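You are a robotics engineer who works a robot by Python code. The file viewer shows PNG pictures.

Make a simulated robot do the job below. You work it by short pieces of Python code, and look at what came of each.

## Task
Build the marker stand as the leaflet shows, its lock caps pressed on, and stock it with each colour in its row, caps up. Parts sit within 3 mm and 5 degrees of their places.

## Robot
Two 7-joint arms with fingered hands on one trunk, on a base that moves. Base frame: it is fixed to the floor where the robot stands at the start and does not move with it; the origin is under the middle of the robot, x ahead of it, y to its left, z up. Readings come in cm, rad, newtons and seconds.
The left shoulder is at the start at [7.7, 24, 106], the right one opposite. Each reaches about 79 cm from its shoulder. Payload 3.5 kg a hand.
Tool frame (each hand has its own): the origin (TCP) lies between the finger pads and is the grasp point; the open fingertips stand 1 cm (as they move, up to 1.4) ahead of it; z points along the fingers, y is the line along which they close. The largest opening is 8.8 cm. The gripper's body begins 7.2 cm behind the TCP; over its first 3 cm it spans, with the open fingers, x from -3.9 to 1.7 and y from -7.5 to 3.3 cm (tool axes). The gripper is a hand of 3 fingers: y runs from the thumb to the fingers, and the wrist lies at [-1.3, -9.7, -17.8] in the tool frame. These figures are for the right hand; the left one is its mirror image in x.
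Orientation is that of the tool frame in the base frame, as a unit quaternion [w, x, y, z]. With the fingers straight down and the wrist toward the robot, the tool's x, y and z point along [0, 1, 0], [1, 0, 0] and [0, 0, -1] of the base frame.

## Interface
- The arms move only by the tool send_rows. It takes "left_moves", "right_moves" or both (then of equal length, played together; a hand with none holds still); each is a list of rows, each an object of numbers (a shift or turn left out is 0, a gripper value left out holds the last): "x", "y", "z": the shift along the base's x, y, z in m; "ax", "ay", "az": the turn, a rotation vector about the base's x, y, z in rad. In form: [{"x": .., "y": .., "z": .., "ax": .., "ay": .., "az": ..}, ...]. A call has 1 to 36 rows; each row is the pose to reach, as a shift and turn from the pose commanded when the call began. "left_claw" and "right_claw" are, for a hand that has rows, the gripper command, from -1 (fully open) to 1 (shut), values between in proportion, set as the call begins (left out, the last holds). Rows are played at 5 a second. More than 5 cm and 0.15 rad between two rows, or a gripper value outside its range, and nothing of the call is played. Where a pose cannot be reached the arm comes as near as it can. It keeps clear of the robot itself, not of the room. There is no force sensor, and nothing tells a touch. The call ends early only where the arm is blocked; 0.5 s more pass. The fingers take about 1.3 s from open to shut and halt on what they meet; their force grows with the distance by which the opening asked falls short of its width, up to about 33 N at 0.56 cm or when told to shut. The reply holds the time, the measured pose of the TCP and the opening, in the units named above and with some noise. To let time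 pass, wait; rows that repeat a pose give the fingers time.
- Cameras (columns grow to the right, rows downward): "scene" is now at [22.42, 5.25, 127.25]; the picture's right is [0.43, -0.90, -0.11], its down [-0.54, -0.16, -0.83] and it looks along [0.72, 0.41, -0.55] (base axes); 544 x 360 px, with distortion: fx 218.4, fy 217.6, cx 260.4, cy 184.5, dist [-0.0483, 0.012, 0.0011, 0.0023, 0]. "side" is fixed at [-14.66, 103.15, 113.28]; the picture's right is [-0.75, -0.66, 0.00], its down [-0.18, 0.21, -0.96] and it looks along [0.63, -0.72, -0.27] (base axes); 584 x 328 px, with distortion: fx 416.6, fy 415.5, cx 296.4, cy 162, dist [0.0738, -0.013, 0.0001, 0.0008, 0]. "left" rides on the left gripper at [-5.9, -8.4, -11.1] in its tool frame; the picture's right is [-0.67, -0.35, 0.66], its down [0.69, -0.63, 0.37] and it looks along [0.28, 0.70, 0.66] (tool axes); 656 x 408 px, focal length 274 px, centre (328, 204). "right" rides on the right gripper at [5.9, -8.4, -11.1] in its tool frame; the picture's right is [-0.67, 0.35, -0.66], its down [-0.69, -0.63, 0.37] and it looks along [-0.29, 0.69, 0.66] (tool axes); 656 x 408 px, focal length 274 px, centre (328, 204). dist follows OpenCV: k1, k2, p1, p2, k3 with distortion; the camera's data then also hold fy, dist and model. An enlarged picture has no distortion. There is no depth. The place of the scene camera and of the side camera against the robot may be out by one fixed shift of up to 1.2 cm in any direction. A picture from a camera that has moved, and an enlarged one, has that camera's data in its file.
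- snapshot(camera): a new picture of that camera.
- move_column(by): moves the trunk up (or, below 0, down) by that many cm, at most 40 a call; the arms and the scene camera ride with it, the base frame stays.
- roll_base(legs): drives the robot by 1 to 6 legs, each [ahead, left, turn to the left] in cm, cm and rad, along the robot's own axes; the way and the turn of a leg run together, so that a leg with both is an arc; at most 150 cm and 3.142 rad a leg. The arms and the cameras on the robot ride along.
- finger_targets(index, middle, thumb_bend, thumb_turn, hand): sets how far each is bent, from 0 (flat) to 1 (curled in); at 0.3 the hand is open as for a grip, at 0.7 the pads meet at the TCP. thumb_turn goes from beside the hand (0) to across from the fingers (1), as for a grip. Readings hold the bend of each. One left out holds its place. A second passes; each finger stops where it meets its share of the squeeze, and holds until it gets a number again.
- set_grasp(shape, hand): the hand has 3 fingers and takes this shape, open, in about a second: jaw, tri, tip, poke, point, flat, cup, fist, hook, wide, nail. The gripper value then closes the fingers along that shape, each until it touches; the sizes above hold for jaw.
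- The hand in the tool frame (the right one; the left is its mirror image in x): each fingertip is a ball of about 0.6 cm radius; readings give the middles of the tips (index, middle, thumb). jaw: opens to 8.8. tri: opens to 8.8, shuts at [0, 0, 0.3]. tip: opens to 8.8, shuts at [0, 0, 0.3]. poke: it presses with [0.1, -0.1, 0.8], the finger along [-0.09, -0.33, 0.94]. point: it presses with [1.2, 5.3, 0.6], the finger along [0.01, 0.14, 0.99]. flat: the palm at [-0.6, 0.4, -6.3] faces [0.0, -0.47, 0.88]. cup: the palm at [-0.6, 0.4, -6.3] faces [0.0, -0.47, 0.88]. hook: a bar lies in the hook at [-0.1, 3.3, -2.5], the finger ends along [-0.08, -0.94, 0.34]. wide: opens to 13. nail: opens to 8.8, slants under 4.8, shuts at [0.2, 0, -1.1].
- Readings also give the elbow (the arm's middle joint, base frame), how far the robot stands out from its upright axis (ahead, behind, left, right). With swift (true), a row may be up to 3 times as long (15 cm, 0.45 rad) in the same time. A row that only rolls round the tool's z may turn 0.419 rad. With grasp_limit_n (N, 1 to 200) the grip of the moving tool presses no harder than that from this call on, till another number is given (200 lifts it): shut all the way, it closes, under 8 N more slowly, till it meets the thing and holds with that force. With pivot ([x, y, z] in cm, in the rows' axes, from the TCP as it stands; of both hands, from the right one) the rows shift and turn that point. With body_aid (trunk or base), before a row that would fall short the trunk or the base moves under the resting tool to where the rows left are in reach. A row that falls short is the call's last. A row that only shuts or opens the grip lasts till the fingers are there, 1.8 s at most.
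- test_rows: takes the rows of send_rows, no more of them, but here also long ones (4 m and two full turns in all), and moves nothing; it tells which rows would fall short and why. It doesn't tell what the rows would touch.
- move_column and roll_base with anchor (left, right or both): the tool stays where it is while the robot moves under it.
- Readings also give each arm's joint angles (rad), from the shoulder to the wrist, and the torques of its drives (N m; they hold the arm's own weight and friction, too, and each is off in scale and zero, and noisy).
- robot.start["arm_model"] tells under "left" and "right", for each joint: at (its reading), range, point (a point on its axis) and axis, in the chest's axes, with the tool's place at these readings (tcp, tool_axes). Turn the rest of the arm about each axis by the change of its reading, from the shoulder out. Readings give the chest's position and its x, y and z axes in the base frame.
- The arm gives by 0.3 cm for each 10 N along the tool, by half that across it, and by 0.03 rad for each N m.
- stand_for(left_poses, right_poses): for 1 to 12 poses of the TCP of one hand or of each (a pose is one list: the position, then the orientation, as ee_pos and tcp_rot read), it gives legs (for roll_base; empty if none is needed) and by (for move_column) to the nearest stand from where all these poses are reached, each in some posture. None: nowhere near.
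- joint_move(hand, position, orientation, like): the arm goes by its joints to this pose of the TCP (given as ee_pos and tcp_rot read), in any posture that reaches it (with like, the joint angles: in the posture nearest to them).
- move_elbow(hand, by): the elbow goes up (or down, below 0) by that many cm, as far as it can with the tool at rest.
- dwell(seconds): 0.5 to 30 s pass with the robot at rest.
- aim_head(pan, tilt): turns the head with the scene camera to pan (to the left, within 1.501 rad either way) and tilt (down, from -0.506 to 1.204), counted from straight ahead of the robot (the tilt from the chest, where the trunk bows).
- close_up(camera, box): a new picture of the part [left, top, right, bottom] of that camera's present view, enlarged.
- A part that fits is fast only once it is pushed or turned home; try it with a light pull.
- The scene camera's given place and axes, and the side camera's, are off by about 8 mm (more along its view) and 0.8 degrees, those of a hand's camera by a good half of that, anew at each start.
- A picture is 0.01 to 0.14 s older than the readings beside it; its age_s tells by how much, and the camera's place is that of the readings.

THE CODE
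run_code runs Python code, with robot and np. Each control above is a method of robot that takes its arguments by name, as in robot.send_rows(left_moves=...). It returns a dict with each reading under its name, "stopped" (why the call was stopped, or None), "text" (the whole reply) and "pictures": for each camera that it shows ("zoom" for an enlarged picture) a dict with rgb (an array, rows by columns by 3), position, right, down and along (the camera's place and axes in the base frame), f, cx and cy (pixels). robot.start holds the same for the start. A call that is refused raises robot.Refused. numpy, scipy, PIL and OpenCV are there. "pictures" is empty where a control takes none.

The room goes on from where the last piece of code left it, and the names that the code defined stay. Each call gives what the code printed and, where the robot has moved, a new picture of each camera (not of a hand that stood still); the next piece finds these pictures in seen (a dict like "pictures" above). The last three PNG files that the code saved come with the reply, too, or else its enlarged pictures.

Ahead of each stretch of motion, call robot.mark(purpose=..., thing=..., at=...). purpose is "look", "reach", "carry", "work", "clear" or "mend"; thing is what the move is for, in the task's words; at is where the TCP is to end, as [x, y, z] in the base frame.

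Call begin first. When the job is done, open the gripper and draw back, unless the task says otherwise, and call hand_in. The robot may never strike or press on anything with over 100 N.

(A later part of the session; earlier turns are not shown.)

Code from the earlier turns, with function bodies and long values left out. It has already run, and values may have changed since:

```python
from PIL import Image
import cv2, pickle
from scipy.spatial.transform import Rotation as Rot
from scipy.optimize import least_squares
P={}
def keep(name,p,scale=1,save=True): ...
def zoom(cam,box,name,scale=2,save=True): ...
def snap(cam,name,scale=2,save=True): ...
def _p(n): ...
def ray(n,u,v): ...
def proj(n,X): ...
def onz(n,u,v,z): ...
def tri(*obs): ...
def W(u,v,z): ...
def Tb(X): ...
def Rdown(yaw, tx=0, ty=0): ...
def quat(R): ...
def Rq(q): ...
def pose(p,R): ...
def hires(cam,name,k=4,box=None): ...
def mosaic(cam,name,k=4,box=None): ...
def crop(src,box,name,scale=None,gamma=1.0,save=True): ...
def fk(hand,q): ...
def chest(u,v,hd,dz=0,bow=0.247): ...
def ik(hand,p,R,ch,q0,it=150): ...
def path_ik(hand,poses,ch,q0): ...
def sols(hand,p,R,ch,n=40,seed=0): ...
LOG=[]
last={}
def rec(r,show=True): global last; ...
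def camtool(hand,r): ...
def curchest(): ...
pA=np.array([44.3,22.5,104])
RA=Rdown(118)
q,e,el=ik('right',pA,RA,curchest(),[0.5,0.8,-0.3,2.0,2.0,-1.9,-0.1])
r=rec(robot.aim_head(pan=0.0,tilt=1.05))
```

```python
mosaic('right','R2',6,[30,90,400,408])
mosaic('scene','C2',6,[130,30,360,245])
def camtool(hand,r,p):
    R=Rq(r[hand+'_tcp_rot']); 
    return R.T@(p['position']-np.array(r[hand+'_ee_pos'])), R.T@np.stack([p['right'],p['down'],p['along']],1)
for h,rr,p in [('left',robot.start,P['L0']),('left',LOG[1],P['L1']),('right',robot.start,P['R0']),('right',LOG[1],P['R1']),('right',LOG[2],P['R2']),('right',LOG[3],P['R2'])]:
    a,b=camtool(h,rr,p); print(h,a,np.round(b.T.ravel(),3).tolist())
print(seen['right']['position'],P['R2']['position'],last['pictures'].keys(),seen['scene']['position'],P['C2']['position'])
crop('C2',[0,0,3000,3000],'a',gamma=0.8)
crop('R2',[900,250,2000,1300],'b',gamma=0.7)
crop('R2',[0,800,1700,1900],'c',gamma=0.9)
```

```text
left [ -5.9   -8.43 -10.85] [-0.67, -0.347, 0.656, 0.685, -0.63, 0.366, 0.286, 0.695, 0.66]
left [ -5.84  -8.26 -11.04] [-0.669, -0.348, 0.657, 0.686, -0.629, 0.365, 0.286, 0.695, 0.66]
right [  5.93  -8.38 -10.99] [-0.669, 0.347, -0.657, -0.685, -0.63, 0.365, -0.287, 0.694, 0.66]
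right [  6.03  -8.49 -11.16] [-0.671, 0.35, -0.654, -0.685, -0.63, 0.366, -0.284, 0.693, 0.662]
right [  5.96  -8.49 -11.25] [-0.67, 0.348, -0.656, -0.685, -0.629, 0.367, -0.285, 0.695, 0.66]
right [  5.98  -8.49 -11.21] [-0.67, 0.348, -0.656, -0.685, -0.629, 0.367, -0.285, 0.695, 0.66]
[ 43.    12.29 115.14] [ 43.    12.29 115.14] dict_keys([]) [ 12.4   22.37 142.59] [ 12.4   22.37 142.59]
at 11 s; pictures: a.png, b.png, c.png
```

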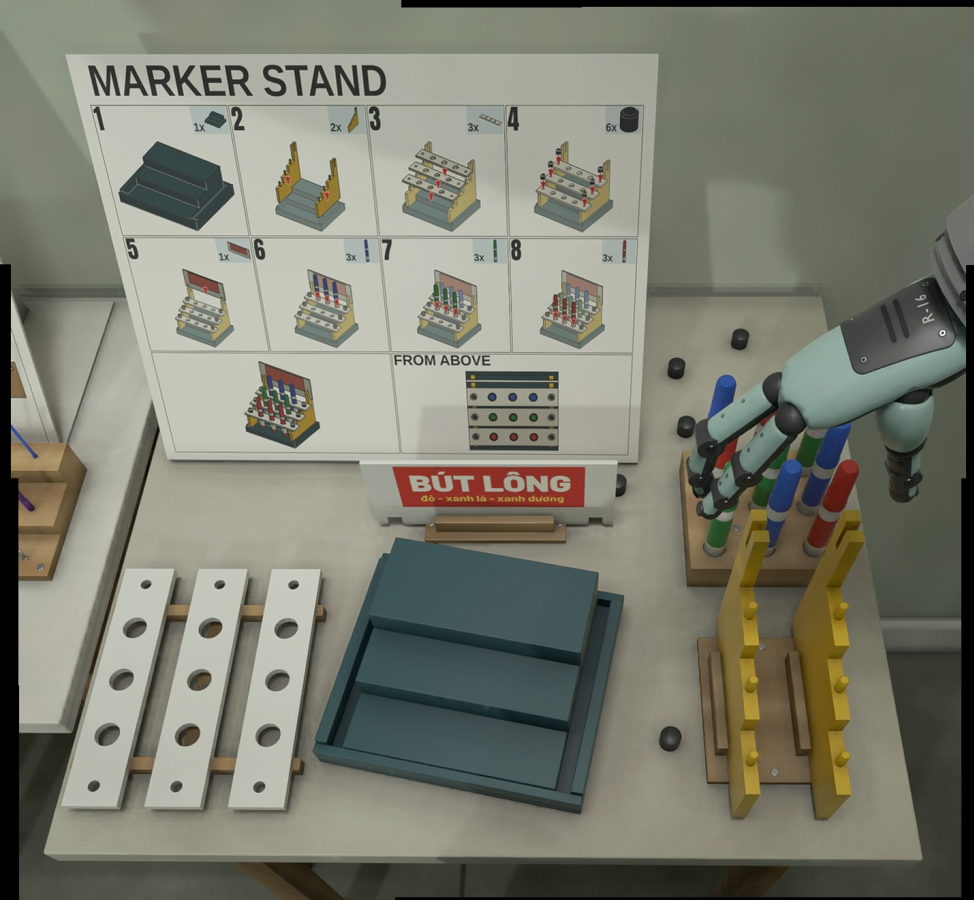

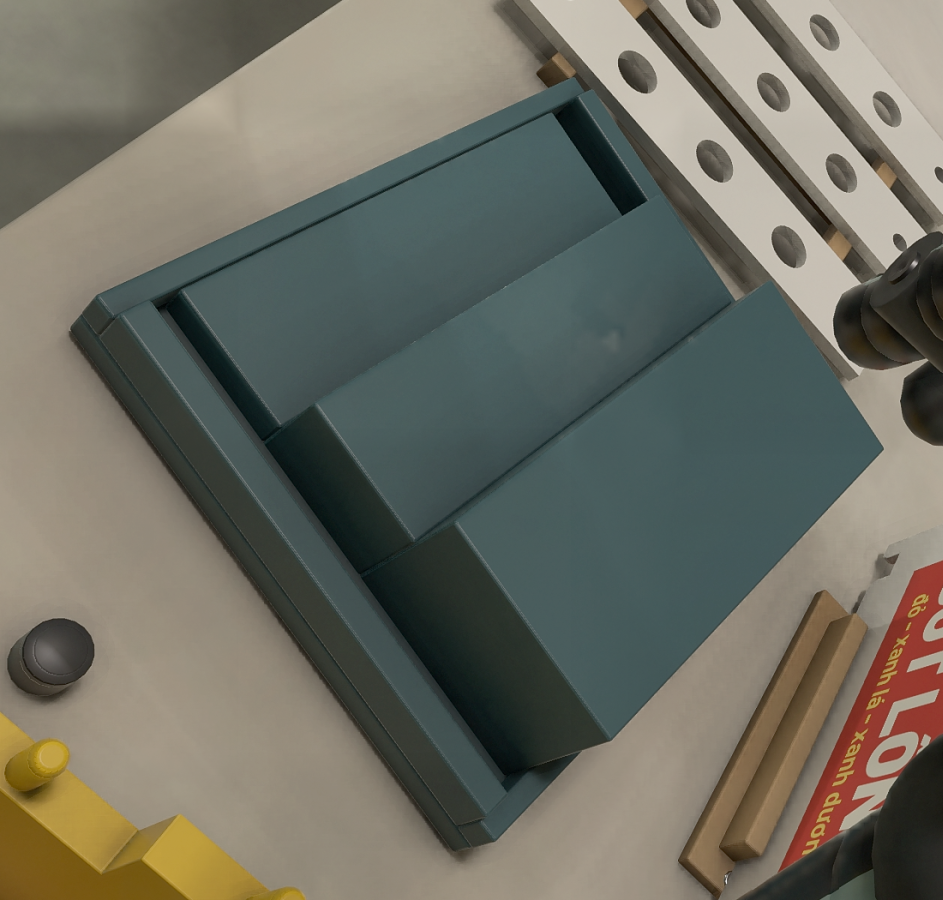

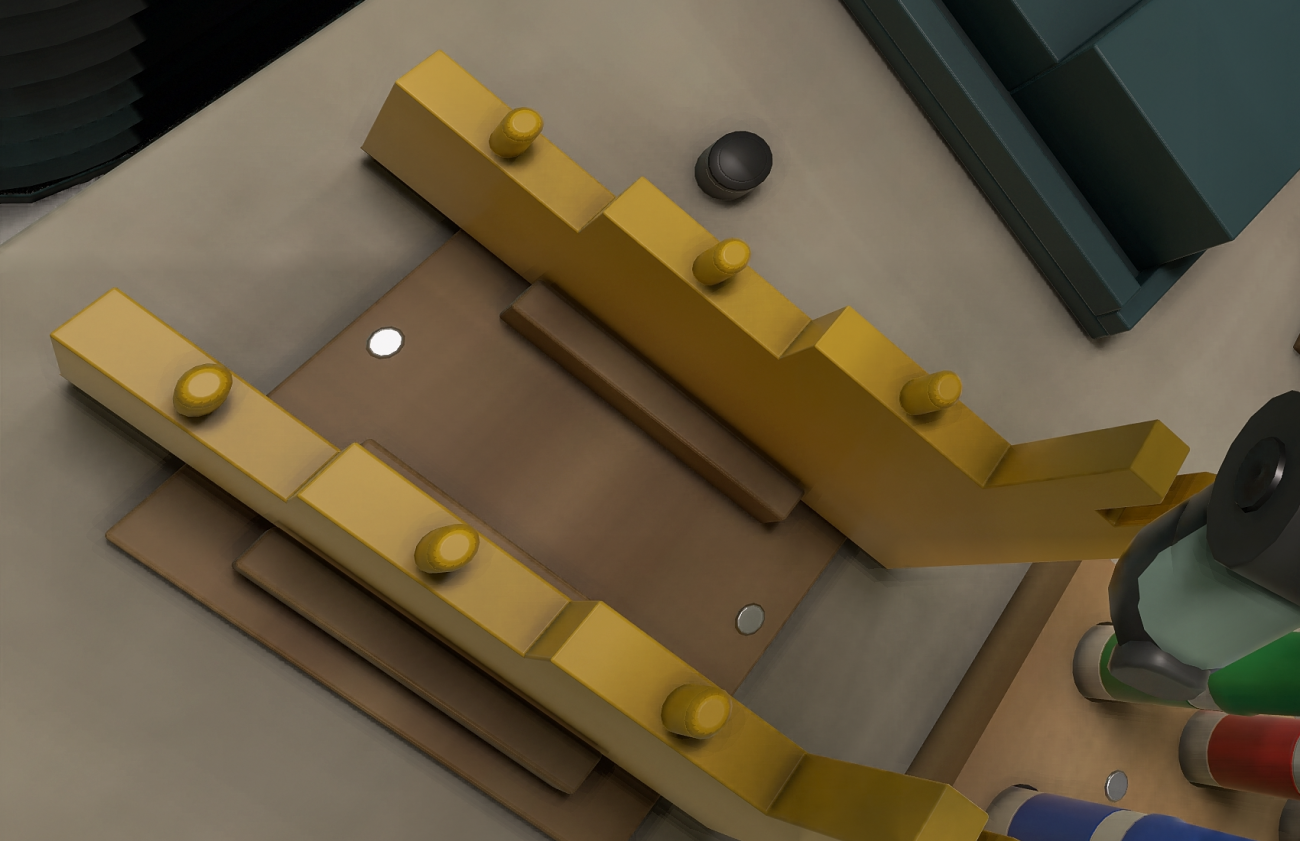

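```python
OBS={}
def add(cr,**pts):
    q=P[cr]
    for k,(u,v) in pts.items():
        OBS[(q['src'],k)]=(u/q['scale']+q['org'][0],v/q['scale']+q['org'][1])
add('b',TFR=(456,521),TRR=(611,740),TRL=(884,448),TFL=(772,281),MFR=(315,404),MFL=(662,195),LFR=(182,291),LFL=(555,112),
    cap0=(58,651),h1b=(637,72),h1c=(714,161),h1d=(788,247),h2c=(773,92),h2d=(841,173),h3c=(824,33),h3d=(887,109))
add('c',pA1=(522,124),pA2=(733,255),pA3=(945,386),pB1=(204,381),pB2=(454,546),pB3=(710,711),sc1=(385,342),sc2=(750,619))
crop('R1',[300,650,1500,1700],'t',save=False)
add('t',TRL=(689,55),TRR=(978,401),TFL=(497,171),TFR=(825,551),MFL=(334,278),MFR=(690,668),LFL=(153,398),LFR=(535,801),cap0=(846,794),h1d=(292,27),h1c=(155,126))
crop('R1',[1150,550,2200,1500],'t',save=False)
add('t',cap1=(607,313),cap2=(662,197),cap3=(777,229),cap4=(771,351),mG1=(658,564),mB2=(739,633),mR1=(705,466),mB1=(746,380),mR2=(819,446),mG2=(781,535),mG3=(886,511),sgTR=(475,352))
crop('S0',[0,0,3000,3000],'t',save=False)
add('t',TRR=(582,277),TFR=(691,294),TRL=(423,358),TFL=(546,382),MFR=(766,341),MFL=(631,442),h1e=(378.5,524.5),h1d=(463,537),h1c=(561,551.5),h1b=(662.5,566.5),h1a=(756,580),
    h2e=(318.5,585),h2d=(409,599),h2c=(514,616),h2b=(623,633),h2a=(723.5,649),h3e=(248.5,655),h3d=(345.5,672),h3c=(459,691.5),h3b=(577,712),h3a=(686,731),
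    pA1=(871,231),pA2=(797,190.5),pA3=(725,152),pB1=(884.5,205),pB2=(814.5,168),pB3=(746,131.5),mG1=(556,119),mR1=(494.5,115),mB1=(434,110.5),mR2=(457,98.5),mG3=(479,88),mG2=(516.5,102),mB3=(537,91),mB2=(576,108),mR3=(595,96))
crop('R0',[150,0,1100,1000],'a',gamma=0.8)
crop('L0',[450,100,1664,1000],'b',gamma=0.8)
crop('C2',[50,780,1000,1330],'c',gamma=0.7)
```

```text
at 11 s; pictures: a.png, b.png, c.png
```

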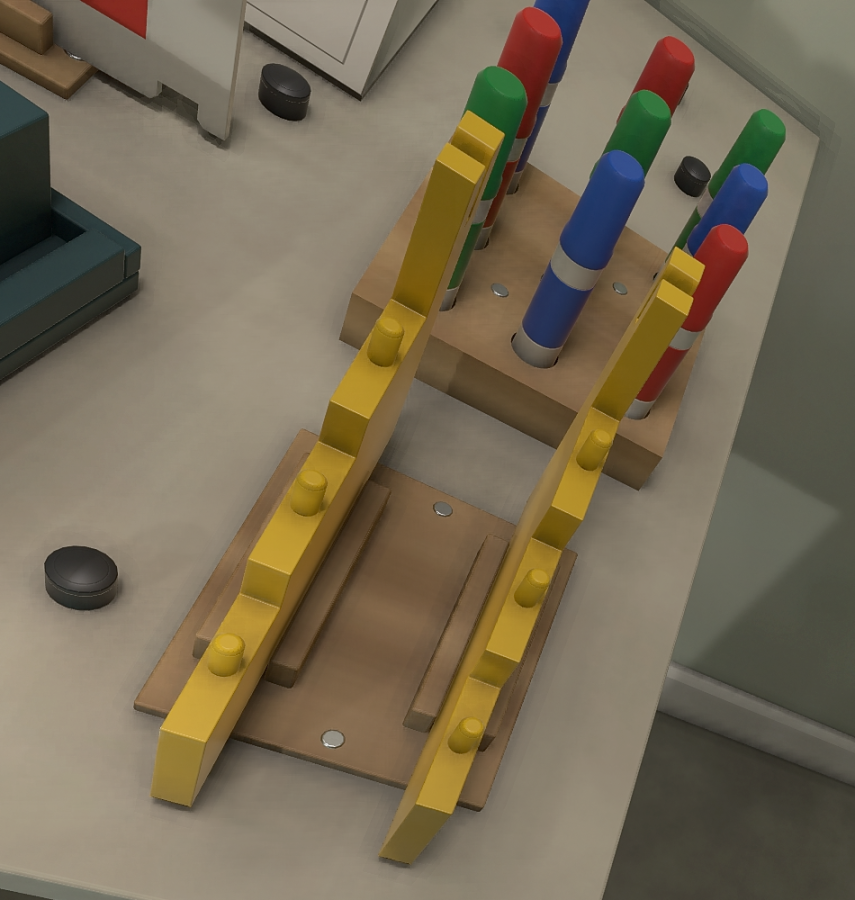

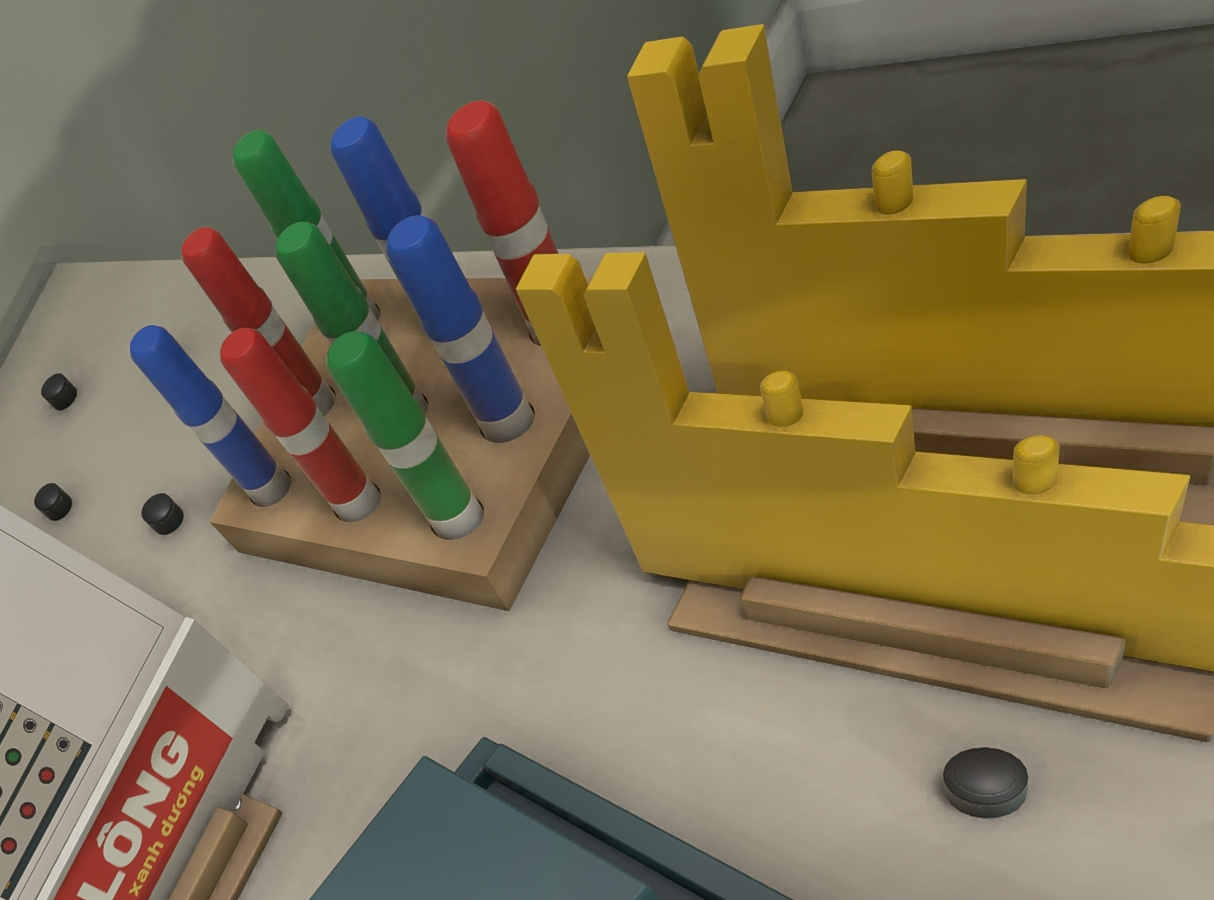

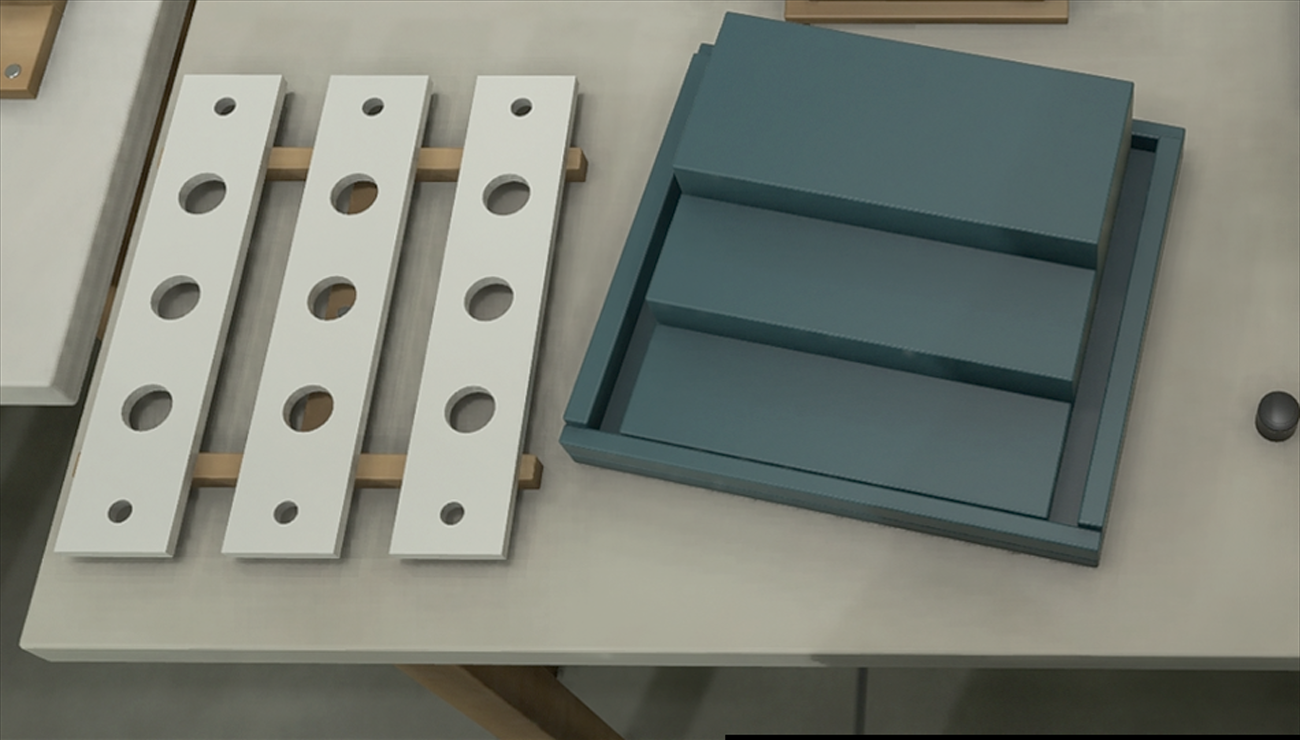

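```python
add('a',pA1=(228,642),pA2=(312,478),pA3=(390,323),pB1=(470,725),pB2=(537,576),pB3=(602,436),sc1=(332.5,738.5),sc2=(443,509),cap0=(81,567),cap5=(285,81),cap4=(693,168),TRR=(49,112),
    mG1=(497,79),mR1=(535,20),mB2=(622,164),mG2=(650,102),mR2=(675,47),mG3=(768,120),mB3=(749,175),mR3=(727,237))
add('b',pA3=(780,379),pA2=(1038,446),pB3=(894,160),pB2=(1159,206),cap0=(986,773),cap1=(159,509),cap2=(50,498),cap3=(56,386),TRR=(423,756),
    mB1=(147,338),mR1=(239,341),mG1=(349,346),mR2=(201,240),mG2=(296,235),mB2=(409,230),mG3=(253,142),mB3=(353,130),mR3=(472,115))
add('c',h3e=(225,106),h3d=(202,193),h3c=(175,297.5),h3b=(147,408),h3a=(119.5,511.5),h2e=(373,106.5),h2d=(354,194),h2c=(331.5,298.5),h2b=(308,409),h2a=(286,512.5),
    h1e=(521.5,107),h1d=(506.5,195),h1c=(489,299),h1b=(470,409.5),h1a=(452,513.5),TRL=(727,12),TRR=(1134,82),TFL=(673,167),TFR=(1099,243),MFL=(645,300),MFR=(1074,382),LFR=(1048,517),cap0=(1278,410))
crop('L0',[350,800,1664,1632],'a',gamma=0.7)
crop('L1',[250,1050,1297,2300],'b')
crop('C2',[900,430,1460,1250],'c',gamma=0.8)
```

```text
at 11 s; pictures: a.png, b.png, c.png
```

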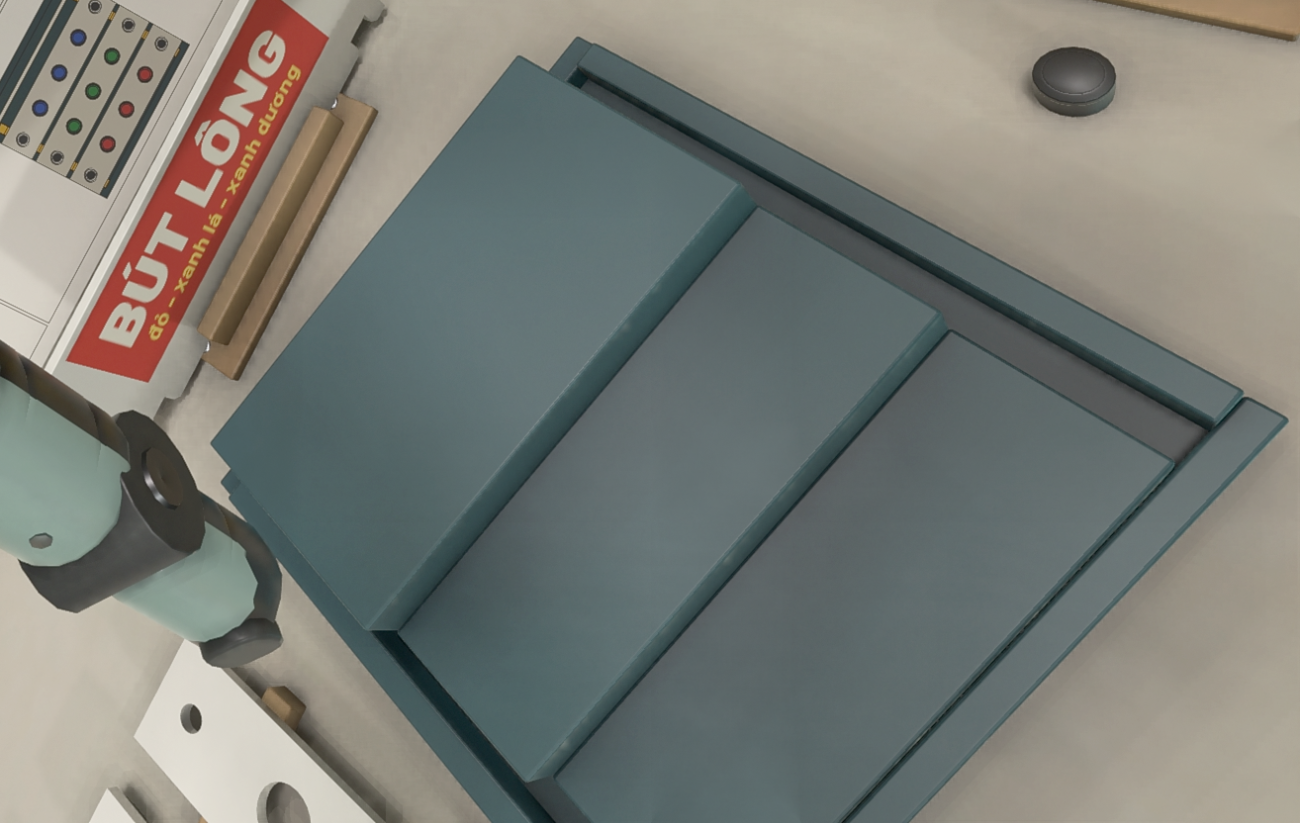

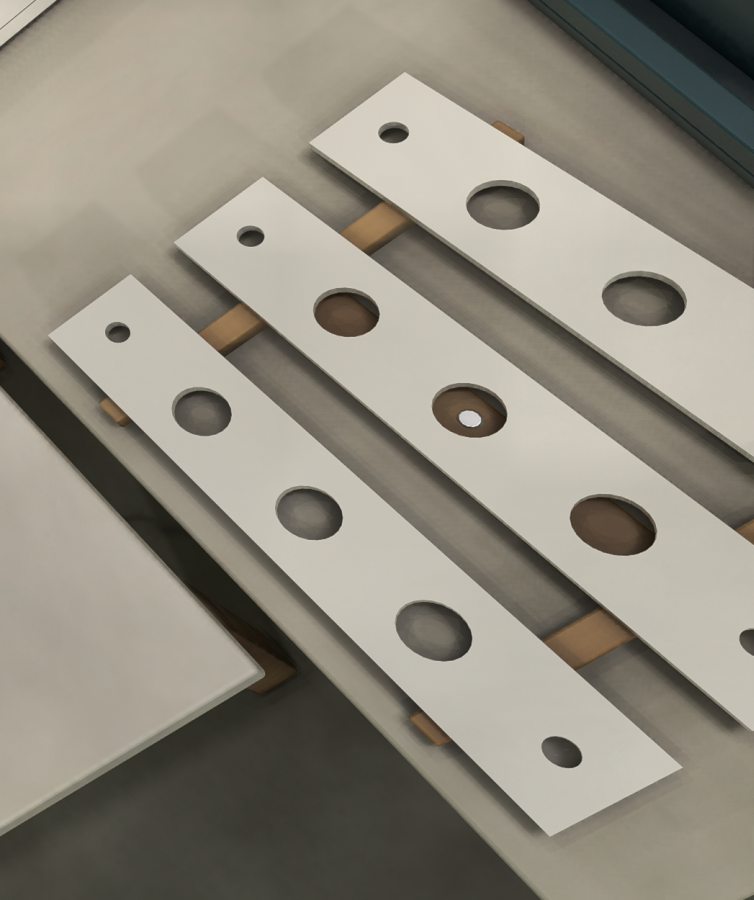

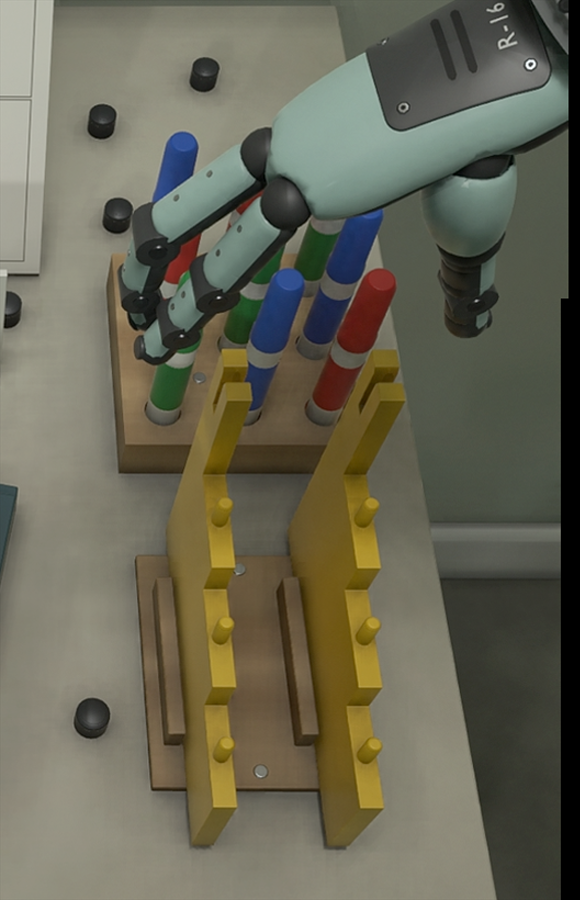

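```python
crop('R1',[0,150,900,1250],'d')
crop('L1',[0,0,1297,1100],'e')
```

```text
at 11 s; pictures: d.png, e.png
```

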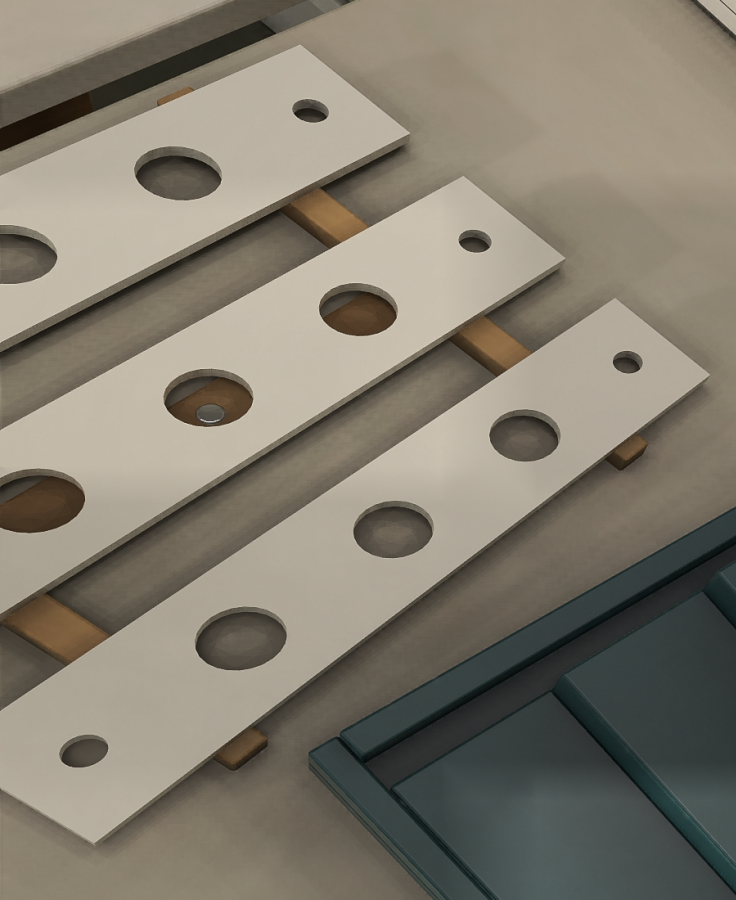

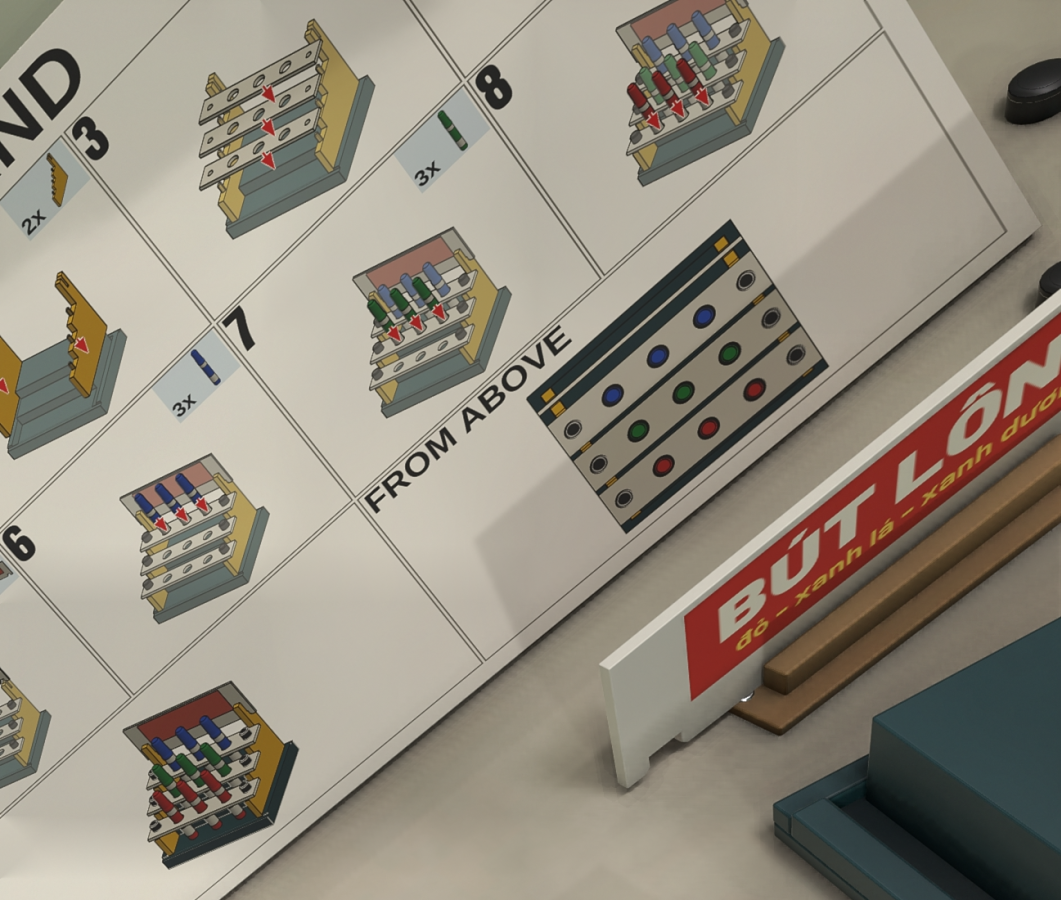

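```python
add('a',TRR=(519,55),TRL=(210,443),TFR=(738,184),TFL=(370,629),MFR=(939,313),MFL=(527,780),LFR=(1174,463),h1e=(191,718.5),fR3=(145,74),fR1=(107.5,144.5),fB3=(78.5,37.5),fB1=(40,108))
add('b',h1e=(394,132),h1d=(503,204.5),h1c=(644,298),h2e=(251,236),h2d=(346.5,312),h2c=(469.5,410),h2b=(613,524.5),h3e=(118,332.5),h3d=(202,411.5),h3c=(309,512.5),h3b=(434,630.5),h3a=(562,752))
add('c',pA1=(227,742),pA2=(227,622),pA3=(225.5,502),pB1=(374,742),pB2=(373,622),pB3=(371,502),sc1=(261,771.5),sc2=(239,569),cap1=(117,209),cap2=(102,115),cap3=(205,68),mB1=(182,142),mB2=(289,279),mR3=(381,279))
add('d',h3e=(310.5,110.5),h3d=(178,173),h2e=(475,241),h2d=(358.5,309),h2c=(208.5,398),h1e=(627.5,362),h1d=(525,435.5),h1c=(393.5,529.5),h1b=(241,638),h1a=(84,751))
add('e',fR3=(755,389.5),fR1=(663.5,466),fB3=(704,316),fB1=(613,395),TRL=(873,718))
crop('R1',[1150,550,2200,1500],'t',save=False); add('t',fR3=(365,139),fR1=(300,79),fB3=(425,85.5),fB1=(360,23.5))
MOUNT={c:np.zeros(6) for c in ('left','right','scene','side')}
def camRT(p,m=None,dv=None):
    Rc=np.stack([p['right'],p['down'],p['along']],1); u,_,vt=np.linalg.svd(Rc); Rc=u@vt
    if m is None: m=MOUNT[p['cam']]
    if dv is None: dv=p.get('dv',np.zeros(6))
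    return np.array(p['position'])+Rc@m[:3]+dv[:3], Rot.from_rotvec(dv[3:]).as_matrix()@Rc@Rot.from_rotvec(m[3:]).as_matrix()
def prj(p,X,m=None,dv=None):
    o,Rc=camRT(p,m,dv); Y=(np.asarray(X,float)-o)@Rc
    return Y[...,:2]/Y[...,2:3]*p['f']+np.array([p['cx'],p['cy']])
def ray(n,u,v):
    p=_p(n); s=p.get('scale',1); o,Rc=camRT(p)
    d=Rc@np.array([(u/s-p['cx'])/p['f'],(v/s-p['cy'])/p['f'],1]); return o,d/np.linalg.norm(d)
def proj(n,X): p=_p(n); return prj(p,X)*p.get('scale',1)
def BA(sv=(0.01,0.0002),verbose=True):
    names=sorted({k for _,k in OBS}); names=[k for k in names if sum(1 for (v,kk) in OBS if kk==k)>=2]
    views=sorted({v for v,_ in OBS}); cams=list(MOUNT)
    X0=np.array([tri(*[(v,*OBS[v,k]) for v in views if (v,k) in OBS])[0] for k in names])
    idx={v:[i for i,k in enumerate(names) if (v,k) in OBS] for v in views}
    uv={v:np.array([OBS[v,names[i]] for i in idx[v]]) for v in views}
    nv=len(views)
    def un(x): return x[:24].reshape(4,6),x[24:24+6*nv].reshape(nv,6),x[24+6*nv:].reshape(-1,3)
    def f(x):
        M,D,X=un(x); r=[]
        for j,v in enumerate(views):
            r.append(((prj(P[v],X[idx[v]],M[cams.index(P[v]['cam'])],D[j])-uv[v])/1.2).ravel())
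        r.append((M/np.r_[[.6]*3,[.01]*3]).ravel()); r.append((D/np.r_[[sv[0]]*3,[sv[1]]*3]).ravel())
        return np.concatenate(r)
    x0=np.r_[np.concatenate([MOUNT[c] for c in cams]),np.zeros(6*nv),X0.ravel()]
    s=least_squares(f,x0,loss='soft_l1',f_scale=2,x_scale='jac'); M,D,X=un(s.x)
    cov=np.linalg.inv(s.jac.T@s.jac); sd=np.sqrt(np.diag(cov))
    for i,c in enumerate(cams):
        MOUNT[c]=M[i].copy()
        if verbose: print(c,M[i,:3],np.degrees(M[i,3:]),'sd',sd[6*i:6*i+3],np.degrees(sd[6*i+3:6*i+6]))
    for j,v in enumerate(views):
        P[v]['dv']=D[j].copy()
        e=np.linalg.norm(prj(P[v],X[idx[v]])-uv[v],axis=1)
        if verbose: print(v,'rms',np.sqrt((e**2).mean()).round(2),[(names[idx[v][i]],round(e[i],1)) for i in np.where(e>3)[0]],D[j,:3],np.degrees(D[j,3:]))
    print('cost',s.cost,len(s.fun)-len(s.x))
    return dict(zip(names,X))
LM=BA()
LM2=BA((0.07,0.002))
for k in LM: print(k,LM[k],LM2[k]-LM[k])
```

```text
left [-0.67 -0.34 -0.53] [-0.28 -0.05 -0.2 ] sd [0.23 0.14 0.23] [0.08 0.06 0.04]
right [-0.25 -0.05  0.06] [ 0.08 -0.11  0.15] sd [0.23 0.13 0.23] [0.05 0.05 0.05]
scene [ 0.93 -0.65  1.86] [-0.48 -0.71  0.16] sd [0.14 0.2  0.32] [0.11 0.12 0.05]
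side [-0.09  0.05 -0.27] [-0.52 -0.18 -0.31] sd [0.12 0.34 0.14] [0.06 0.07 0.11]
C2 rms 1.11 [] [ 0. -0. -0.] [0. 0. 0.]
L0 rms 1.48 [('mR2', np.float64(3.3))] [ 0.01 -0.   -0.  ] [-0.   -0.01  0.  ]
L1 rms 0.75 [] [-0.01  0.    0.  ] [ 0.    0.01 -0.  ]
R0 rms 1.48 [] [-0.01  0.    0.  ] [0.01 0.01 0.  ]
R1 rms 1.12 [] [ 0.01 -0.   -0.  ] [-0.   -0.01 -0.  ]
R2 rms 1.25 [('MFL', np.float64(3.1))] [-0.  0. -0.] [-0.  0.  0.]
S0 rms 1.17 [('TRR', np.float64(4.3))] [-0.  0.  0.] [0. 0. 0.]
cost 100.08381487873757 245
left [-0.6  -0.3  -0.61] [ 0.02 -0.14 -0.2 ] sd [0.25 0.16 0.25] [0.17 0.14 0.14]
right [-0.2  -0.15  0.02] [-0.08 -0.05  0.19] sd [0.24 0.15 0.24] [0.12 0.12 0.14]
scene [ 0.91 -0.58  1.9 ] [-0.33 -0.62  0.2 ] sd [0.18 0.22 0.33] [0.18 0.18 0.18]
side [-0.21  0.07 -0.06] [-0.39 -0.09 -0.22] sd [0.27 0.36 0.25] [0.15 0.18 0.19]
C2 rms 0.92 [] [ 0.02 -0.   -0.01] [0.02 0.02 0.  ]
L0 rms 1.39 [('TFL', np.float64(3.3))] [ 0.04 -0.02 -0.01] [ 0.02 -0.02  0.09]
L1 rms 0.41 [] [-0.04 -0.    0.02] [-0.03  0.   -0.08]
R0 rms 1.29 [] [-0.05 -0.01  0.12] [ 0.11  0.04 -0.06]
R1 rms 0.93 [] [ 0.03  0.03 -0.06] [-0.06 -0.09  0.  ]
R2 rms 1.21 [('MFL', np.float64(3.3))] [-0.    0.   -0.04] [-0.01 -0.02  0.05]
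S0 rms 1.04 [('TRR', np.float64(4.2))] [ 0.  0. -0.] [0.01 0.02 0.01]
cost 81.3981125249838 245
LFL [27.83 46.54 81.05] [ 0.11 -0.07  0.12]
LFR [31.43 31.14 80.79] [ 0.08 -0.05  0.16]
MFL [32.25 47.59 82.91] [ 0.1  -0.09  0.11]
MFR [35.87 32.15 82.85] [ 0.06 -0.06  0.15]
TFL [36.64 48.55 84.95] [ 0.09 -0.1   0.12]
TFR [40.23 33.19 84.84] [ 0.05 -0.07  0.16]
TRL [43.37 50.17 84.91] [ 0.06 -0.14  0.15]
TRR [47.01 34.72 84.8 ] [ 0.02 -0.08  0.19]
cap0 [39.16 25.16 79.65] [ 0.03 -0.03  0.2 ]
cap1 [68.04 35.1  79.22] [-0.2  -0.13  0.46]
cap2 [74.68 38.56 78.83] [-0.31 -0.17  0.54]
cap3 [80.64 34.3  78.97] [-0.37 -0.15  0.57]
cap4 [75.63 29.47 79.7 ] [-0.   -0.16  0.17]
fB1 [59.74 50.28 84.04] [-0.05 -0.19  0.32]
fB3 [61.22 47.07 83.97] [-0.09 -0.18  0.35]
fR1 [58.13 49.58 80.98] [-0.03 -0.18  0.31]
fR3 [59.58 46.36 80.96] [-0.06 -0.18  0.34]
h1a [22.78 50.67 80.31] [ 0.13 -0.07  0.1 ]
h1b [26.41 52.33 80.33] [ 0.13 -0.08  0.11]
h1c [30.52 54.17 80.35] [ 0.11 -0.1   0.11]
h1d [34.62 56.03 80.36] [ 0.11 -0.11  0.12]
h1e [38.25 57.7  80.42] [ 0.12 -0.13  0.12]
h2a [20.28 56.16 80.35] [ 0.14 -0.08  0.09]
h2b [23.94 57.77 80.35] [ 0.12 -0.08  0.1 ]
h2c [28.02 59.64 80.37] [ 0.14 -0.1   0.1 ]
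h2d [32.12 61.5  80.4 ] [ 0.13 -0.11  0.11]
h2e [35.77 63.16 80.41] [ 0.14 -0.13  0.11]
h3a [17.8  61.58 80.35] [ 0.14 -0.06  0.09]
h3b [21.44 63.23 80.37] [ 0.14 -0.07  0.09]
h3c [25.55 65.1  80.4 ] [ 0.14 -0.09  0.09]
h3d [29.63 66.97 80.43] [ 0.15 -0.12  0.09]
h3e [33.28 68.62 80.45] [ 0.16 -0.13  0.1 ]
mB1 [62.27 31.24 91.65] [-0.02 -0.1   0.18]
mB2 [56.69 24.29 91.6 ] [-0.01 -0.08  0.17]
mB3 [61.86 22.34 91.67] [-0.   -0.1   0.17]
mG1 [54.93 27.97 91.68] [-0.   -0.08  0.18]
mG2 [60.26 25.96 91.69] [ 0.   -0.1   0.17]
mG3 [65.55 23.99 91.65] [-0.   -0.11  0.17]
mR1 [58.61 29.62 91.67] [ 0.   -0.09  0.17]
mR2 [63.91 27.63 91.68] [ 0.   -0.11  0.17]
mR3 [58.29 20.67 91.62] [-0.02 -0.08  0.17]
pA1 [37.6  19.34 86.08] [ 0.02 -0.    0.15]
pA2 [41.71 21.22 88.14] [ 0.01 -0.02  0.17]
pA3 [45.78 23.09 90.21] [-0.01 -0.04  0.17]
pB1 [40.04 13.89 86.16] [0.   0.01 0.15]
pB2 [44.2  15.75 88.13] [-0.01 -0.01  0.17]
pB3 [48.3  17.62 90.17] [-0.03 -0.03  0.18]
sc1 [40.   17.15 79.04] [0.02 0.   0.11]
sc2 [49.5  21.48 79.05] [ 0.   -0.03  0.17]
at 11 s; pictures: none, as the robot has not moved
```

```python
NOM={}
for h,sx in (('right',1),('left',-1)):
    L=[camtool(h,rr,p) for rr,p in ([(robot.start,P['R0']),(LOG[1],P['R1']),(LOG[2],P['R2']),(LOG[3],P['R2'])] if h=='right' else [(robot.start,P['L0']),(LOG[1],P['L1'])])]
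    NOM[h]=(np.array([5.9*sx,-8.4,-11.1]),Rot.from_matrix([b for a,b in L]).mean().as_matrix())
    print(h,np.mean([a for a,b in L],0),np.round(NOM[h][1].T,4).tolist())
def tool_of(p):
    h=p['cam']; Rc=np.stack([p['right'],p['down'],p['along']],1); u,_,vt=np.linalg.svd(Rc); Rc=u@vt
    R=Rc@NOM[h][1].T; return np.array(p['position'])-R@NOM[h][0],R
def draw(name,pts=(),segs=(),balls=(),color=(255,0,255),out=None):
    q=P[name]; im=np.ascontiguousarray(q['shown'].copy()); s=q['scale']; S=16
    I=lambda x:tuple(int(round((a-0.5)*S)) for a in np.clip(x,-1e5,1e5))
    for X in pts: cv2.circle(im,I(proj(q,X)),2*S,color,-1,cv2.LINE_AA,4)
    for A,B in segs: cv2.line(im,I(proj(q,A)),I(proj(q,B)),color,1,cv2.LINE_AA,4)
    o,_=camRT(q)
    for C,r in balls:
        d=np.array(C)-o; d/=np.linalg.norm(d); a=np.cross(d,[.3,.5,.8]); a/=np.linalg.norm(a); b=np.cross(d,a)
        for t in np.linspace(0,2*np.pi,40): cv2.circle(im,I(proj(q,C+r*(np.cos(t)*a+np.sin(t)*b))),S,color,-1,cv2.LINE_AA,4)
    Image.fromarray(im).save((out or name)+'.png')
t,R=tool_of(P['R2']); print(t)
tips=[t+R@np.array(x) for x in last['right_fingertips']]
crop('R2',[1350,450,2220,1850],'a',gamma=0.55); draw('a',balls=[(x,.6) for x in tips])
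crop('C2',[980,560,1420,860],'b',gamma=0.6); draw('b',balls=[(x,.6) for x in tips])
mosaic('side','S2',6,[300,30,390,84]); crop('S2',[0,0,600,400],'c',gamma=0.6); draw('c',balls=[(x,.6) for x in tips])
```

```text
right [  5.97  -8.46 -11.15] [[-0.6701, 0.3482, -0.6556], [-0.6852, -0.6297, 0.366], [-0.2854, 0.6945, 0.6605]]
left [ -5.87  -8.35 -10.95] [[-0.6695, -0.3477, 0.6565], [0.6855, -0.6297, 0.3656], [0.2862, 0.6947, 0.6599]]
[ 44.29  22.49 104.05]
at 11 s; pictures: a.png, b.png, c.png
```

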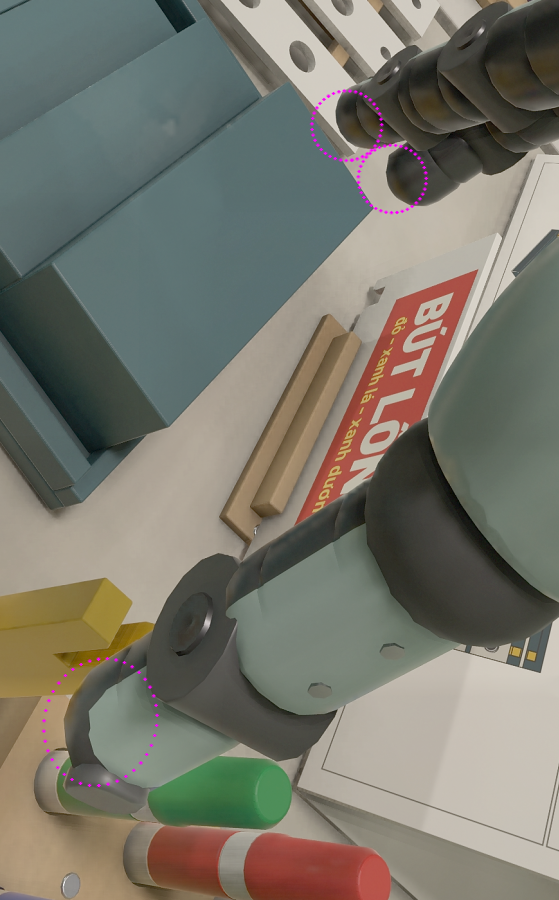

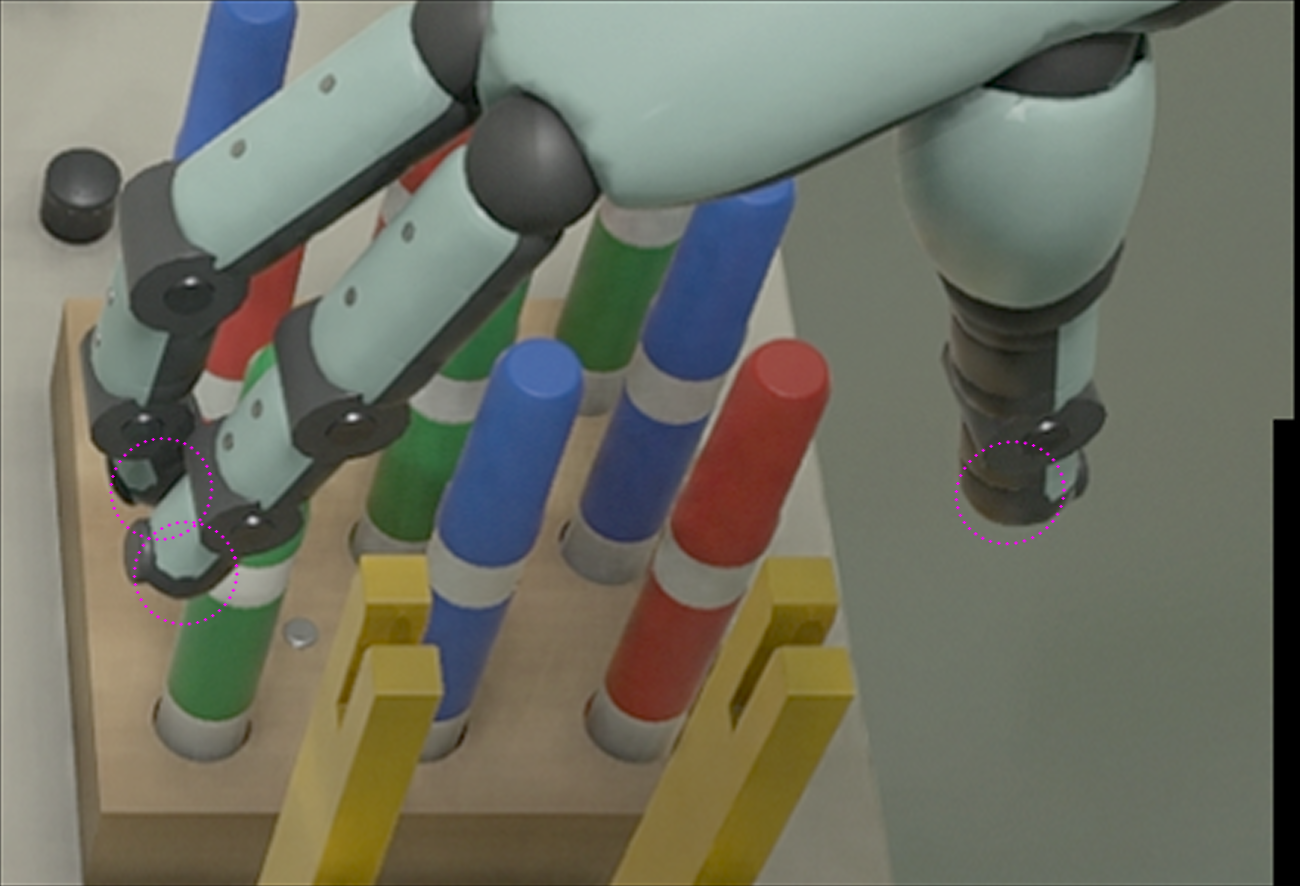

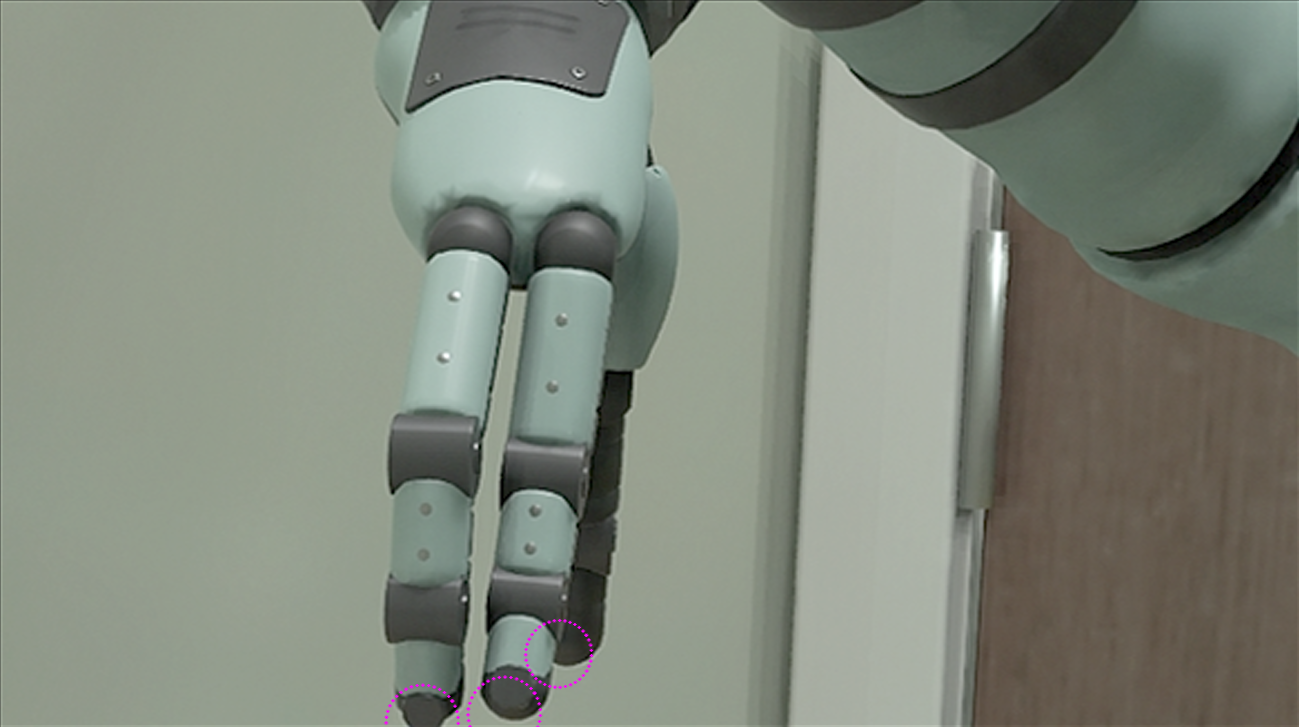

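```python
crop('R2',[1820,540,2120,820],'a',gamma=0.5)
crop('R2',[1400,1430,1750,1760],'b',gamma=0.5)
crop('L0',[60,660,400,920],'c',gamma=0.5)
```

```text
at 11 s; pictures: a.png, b.png, c.png
```

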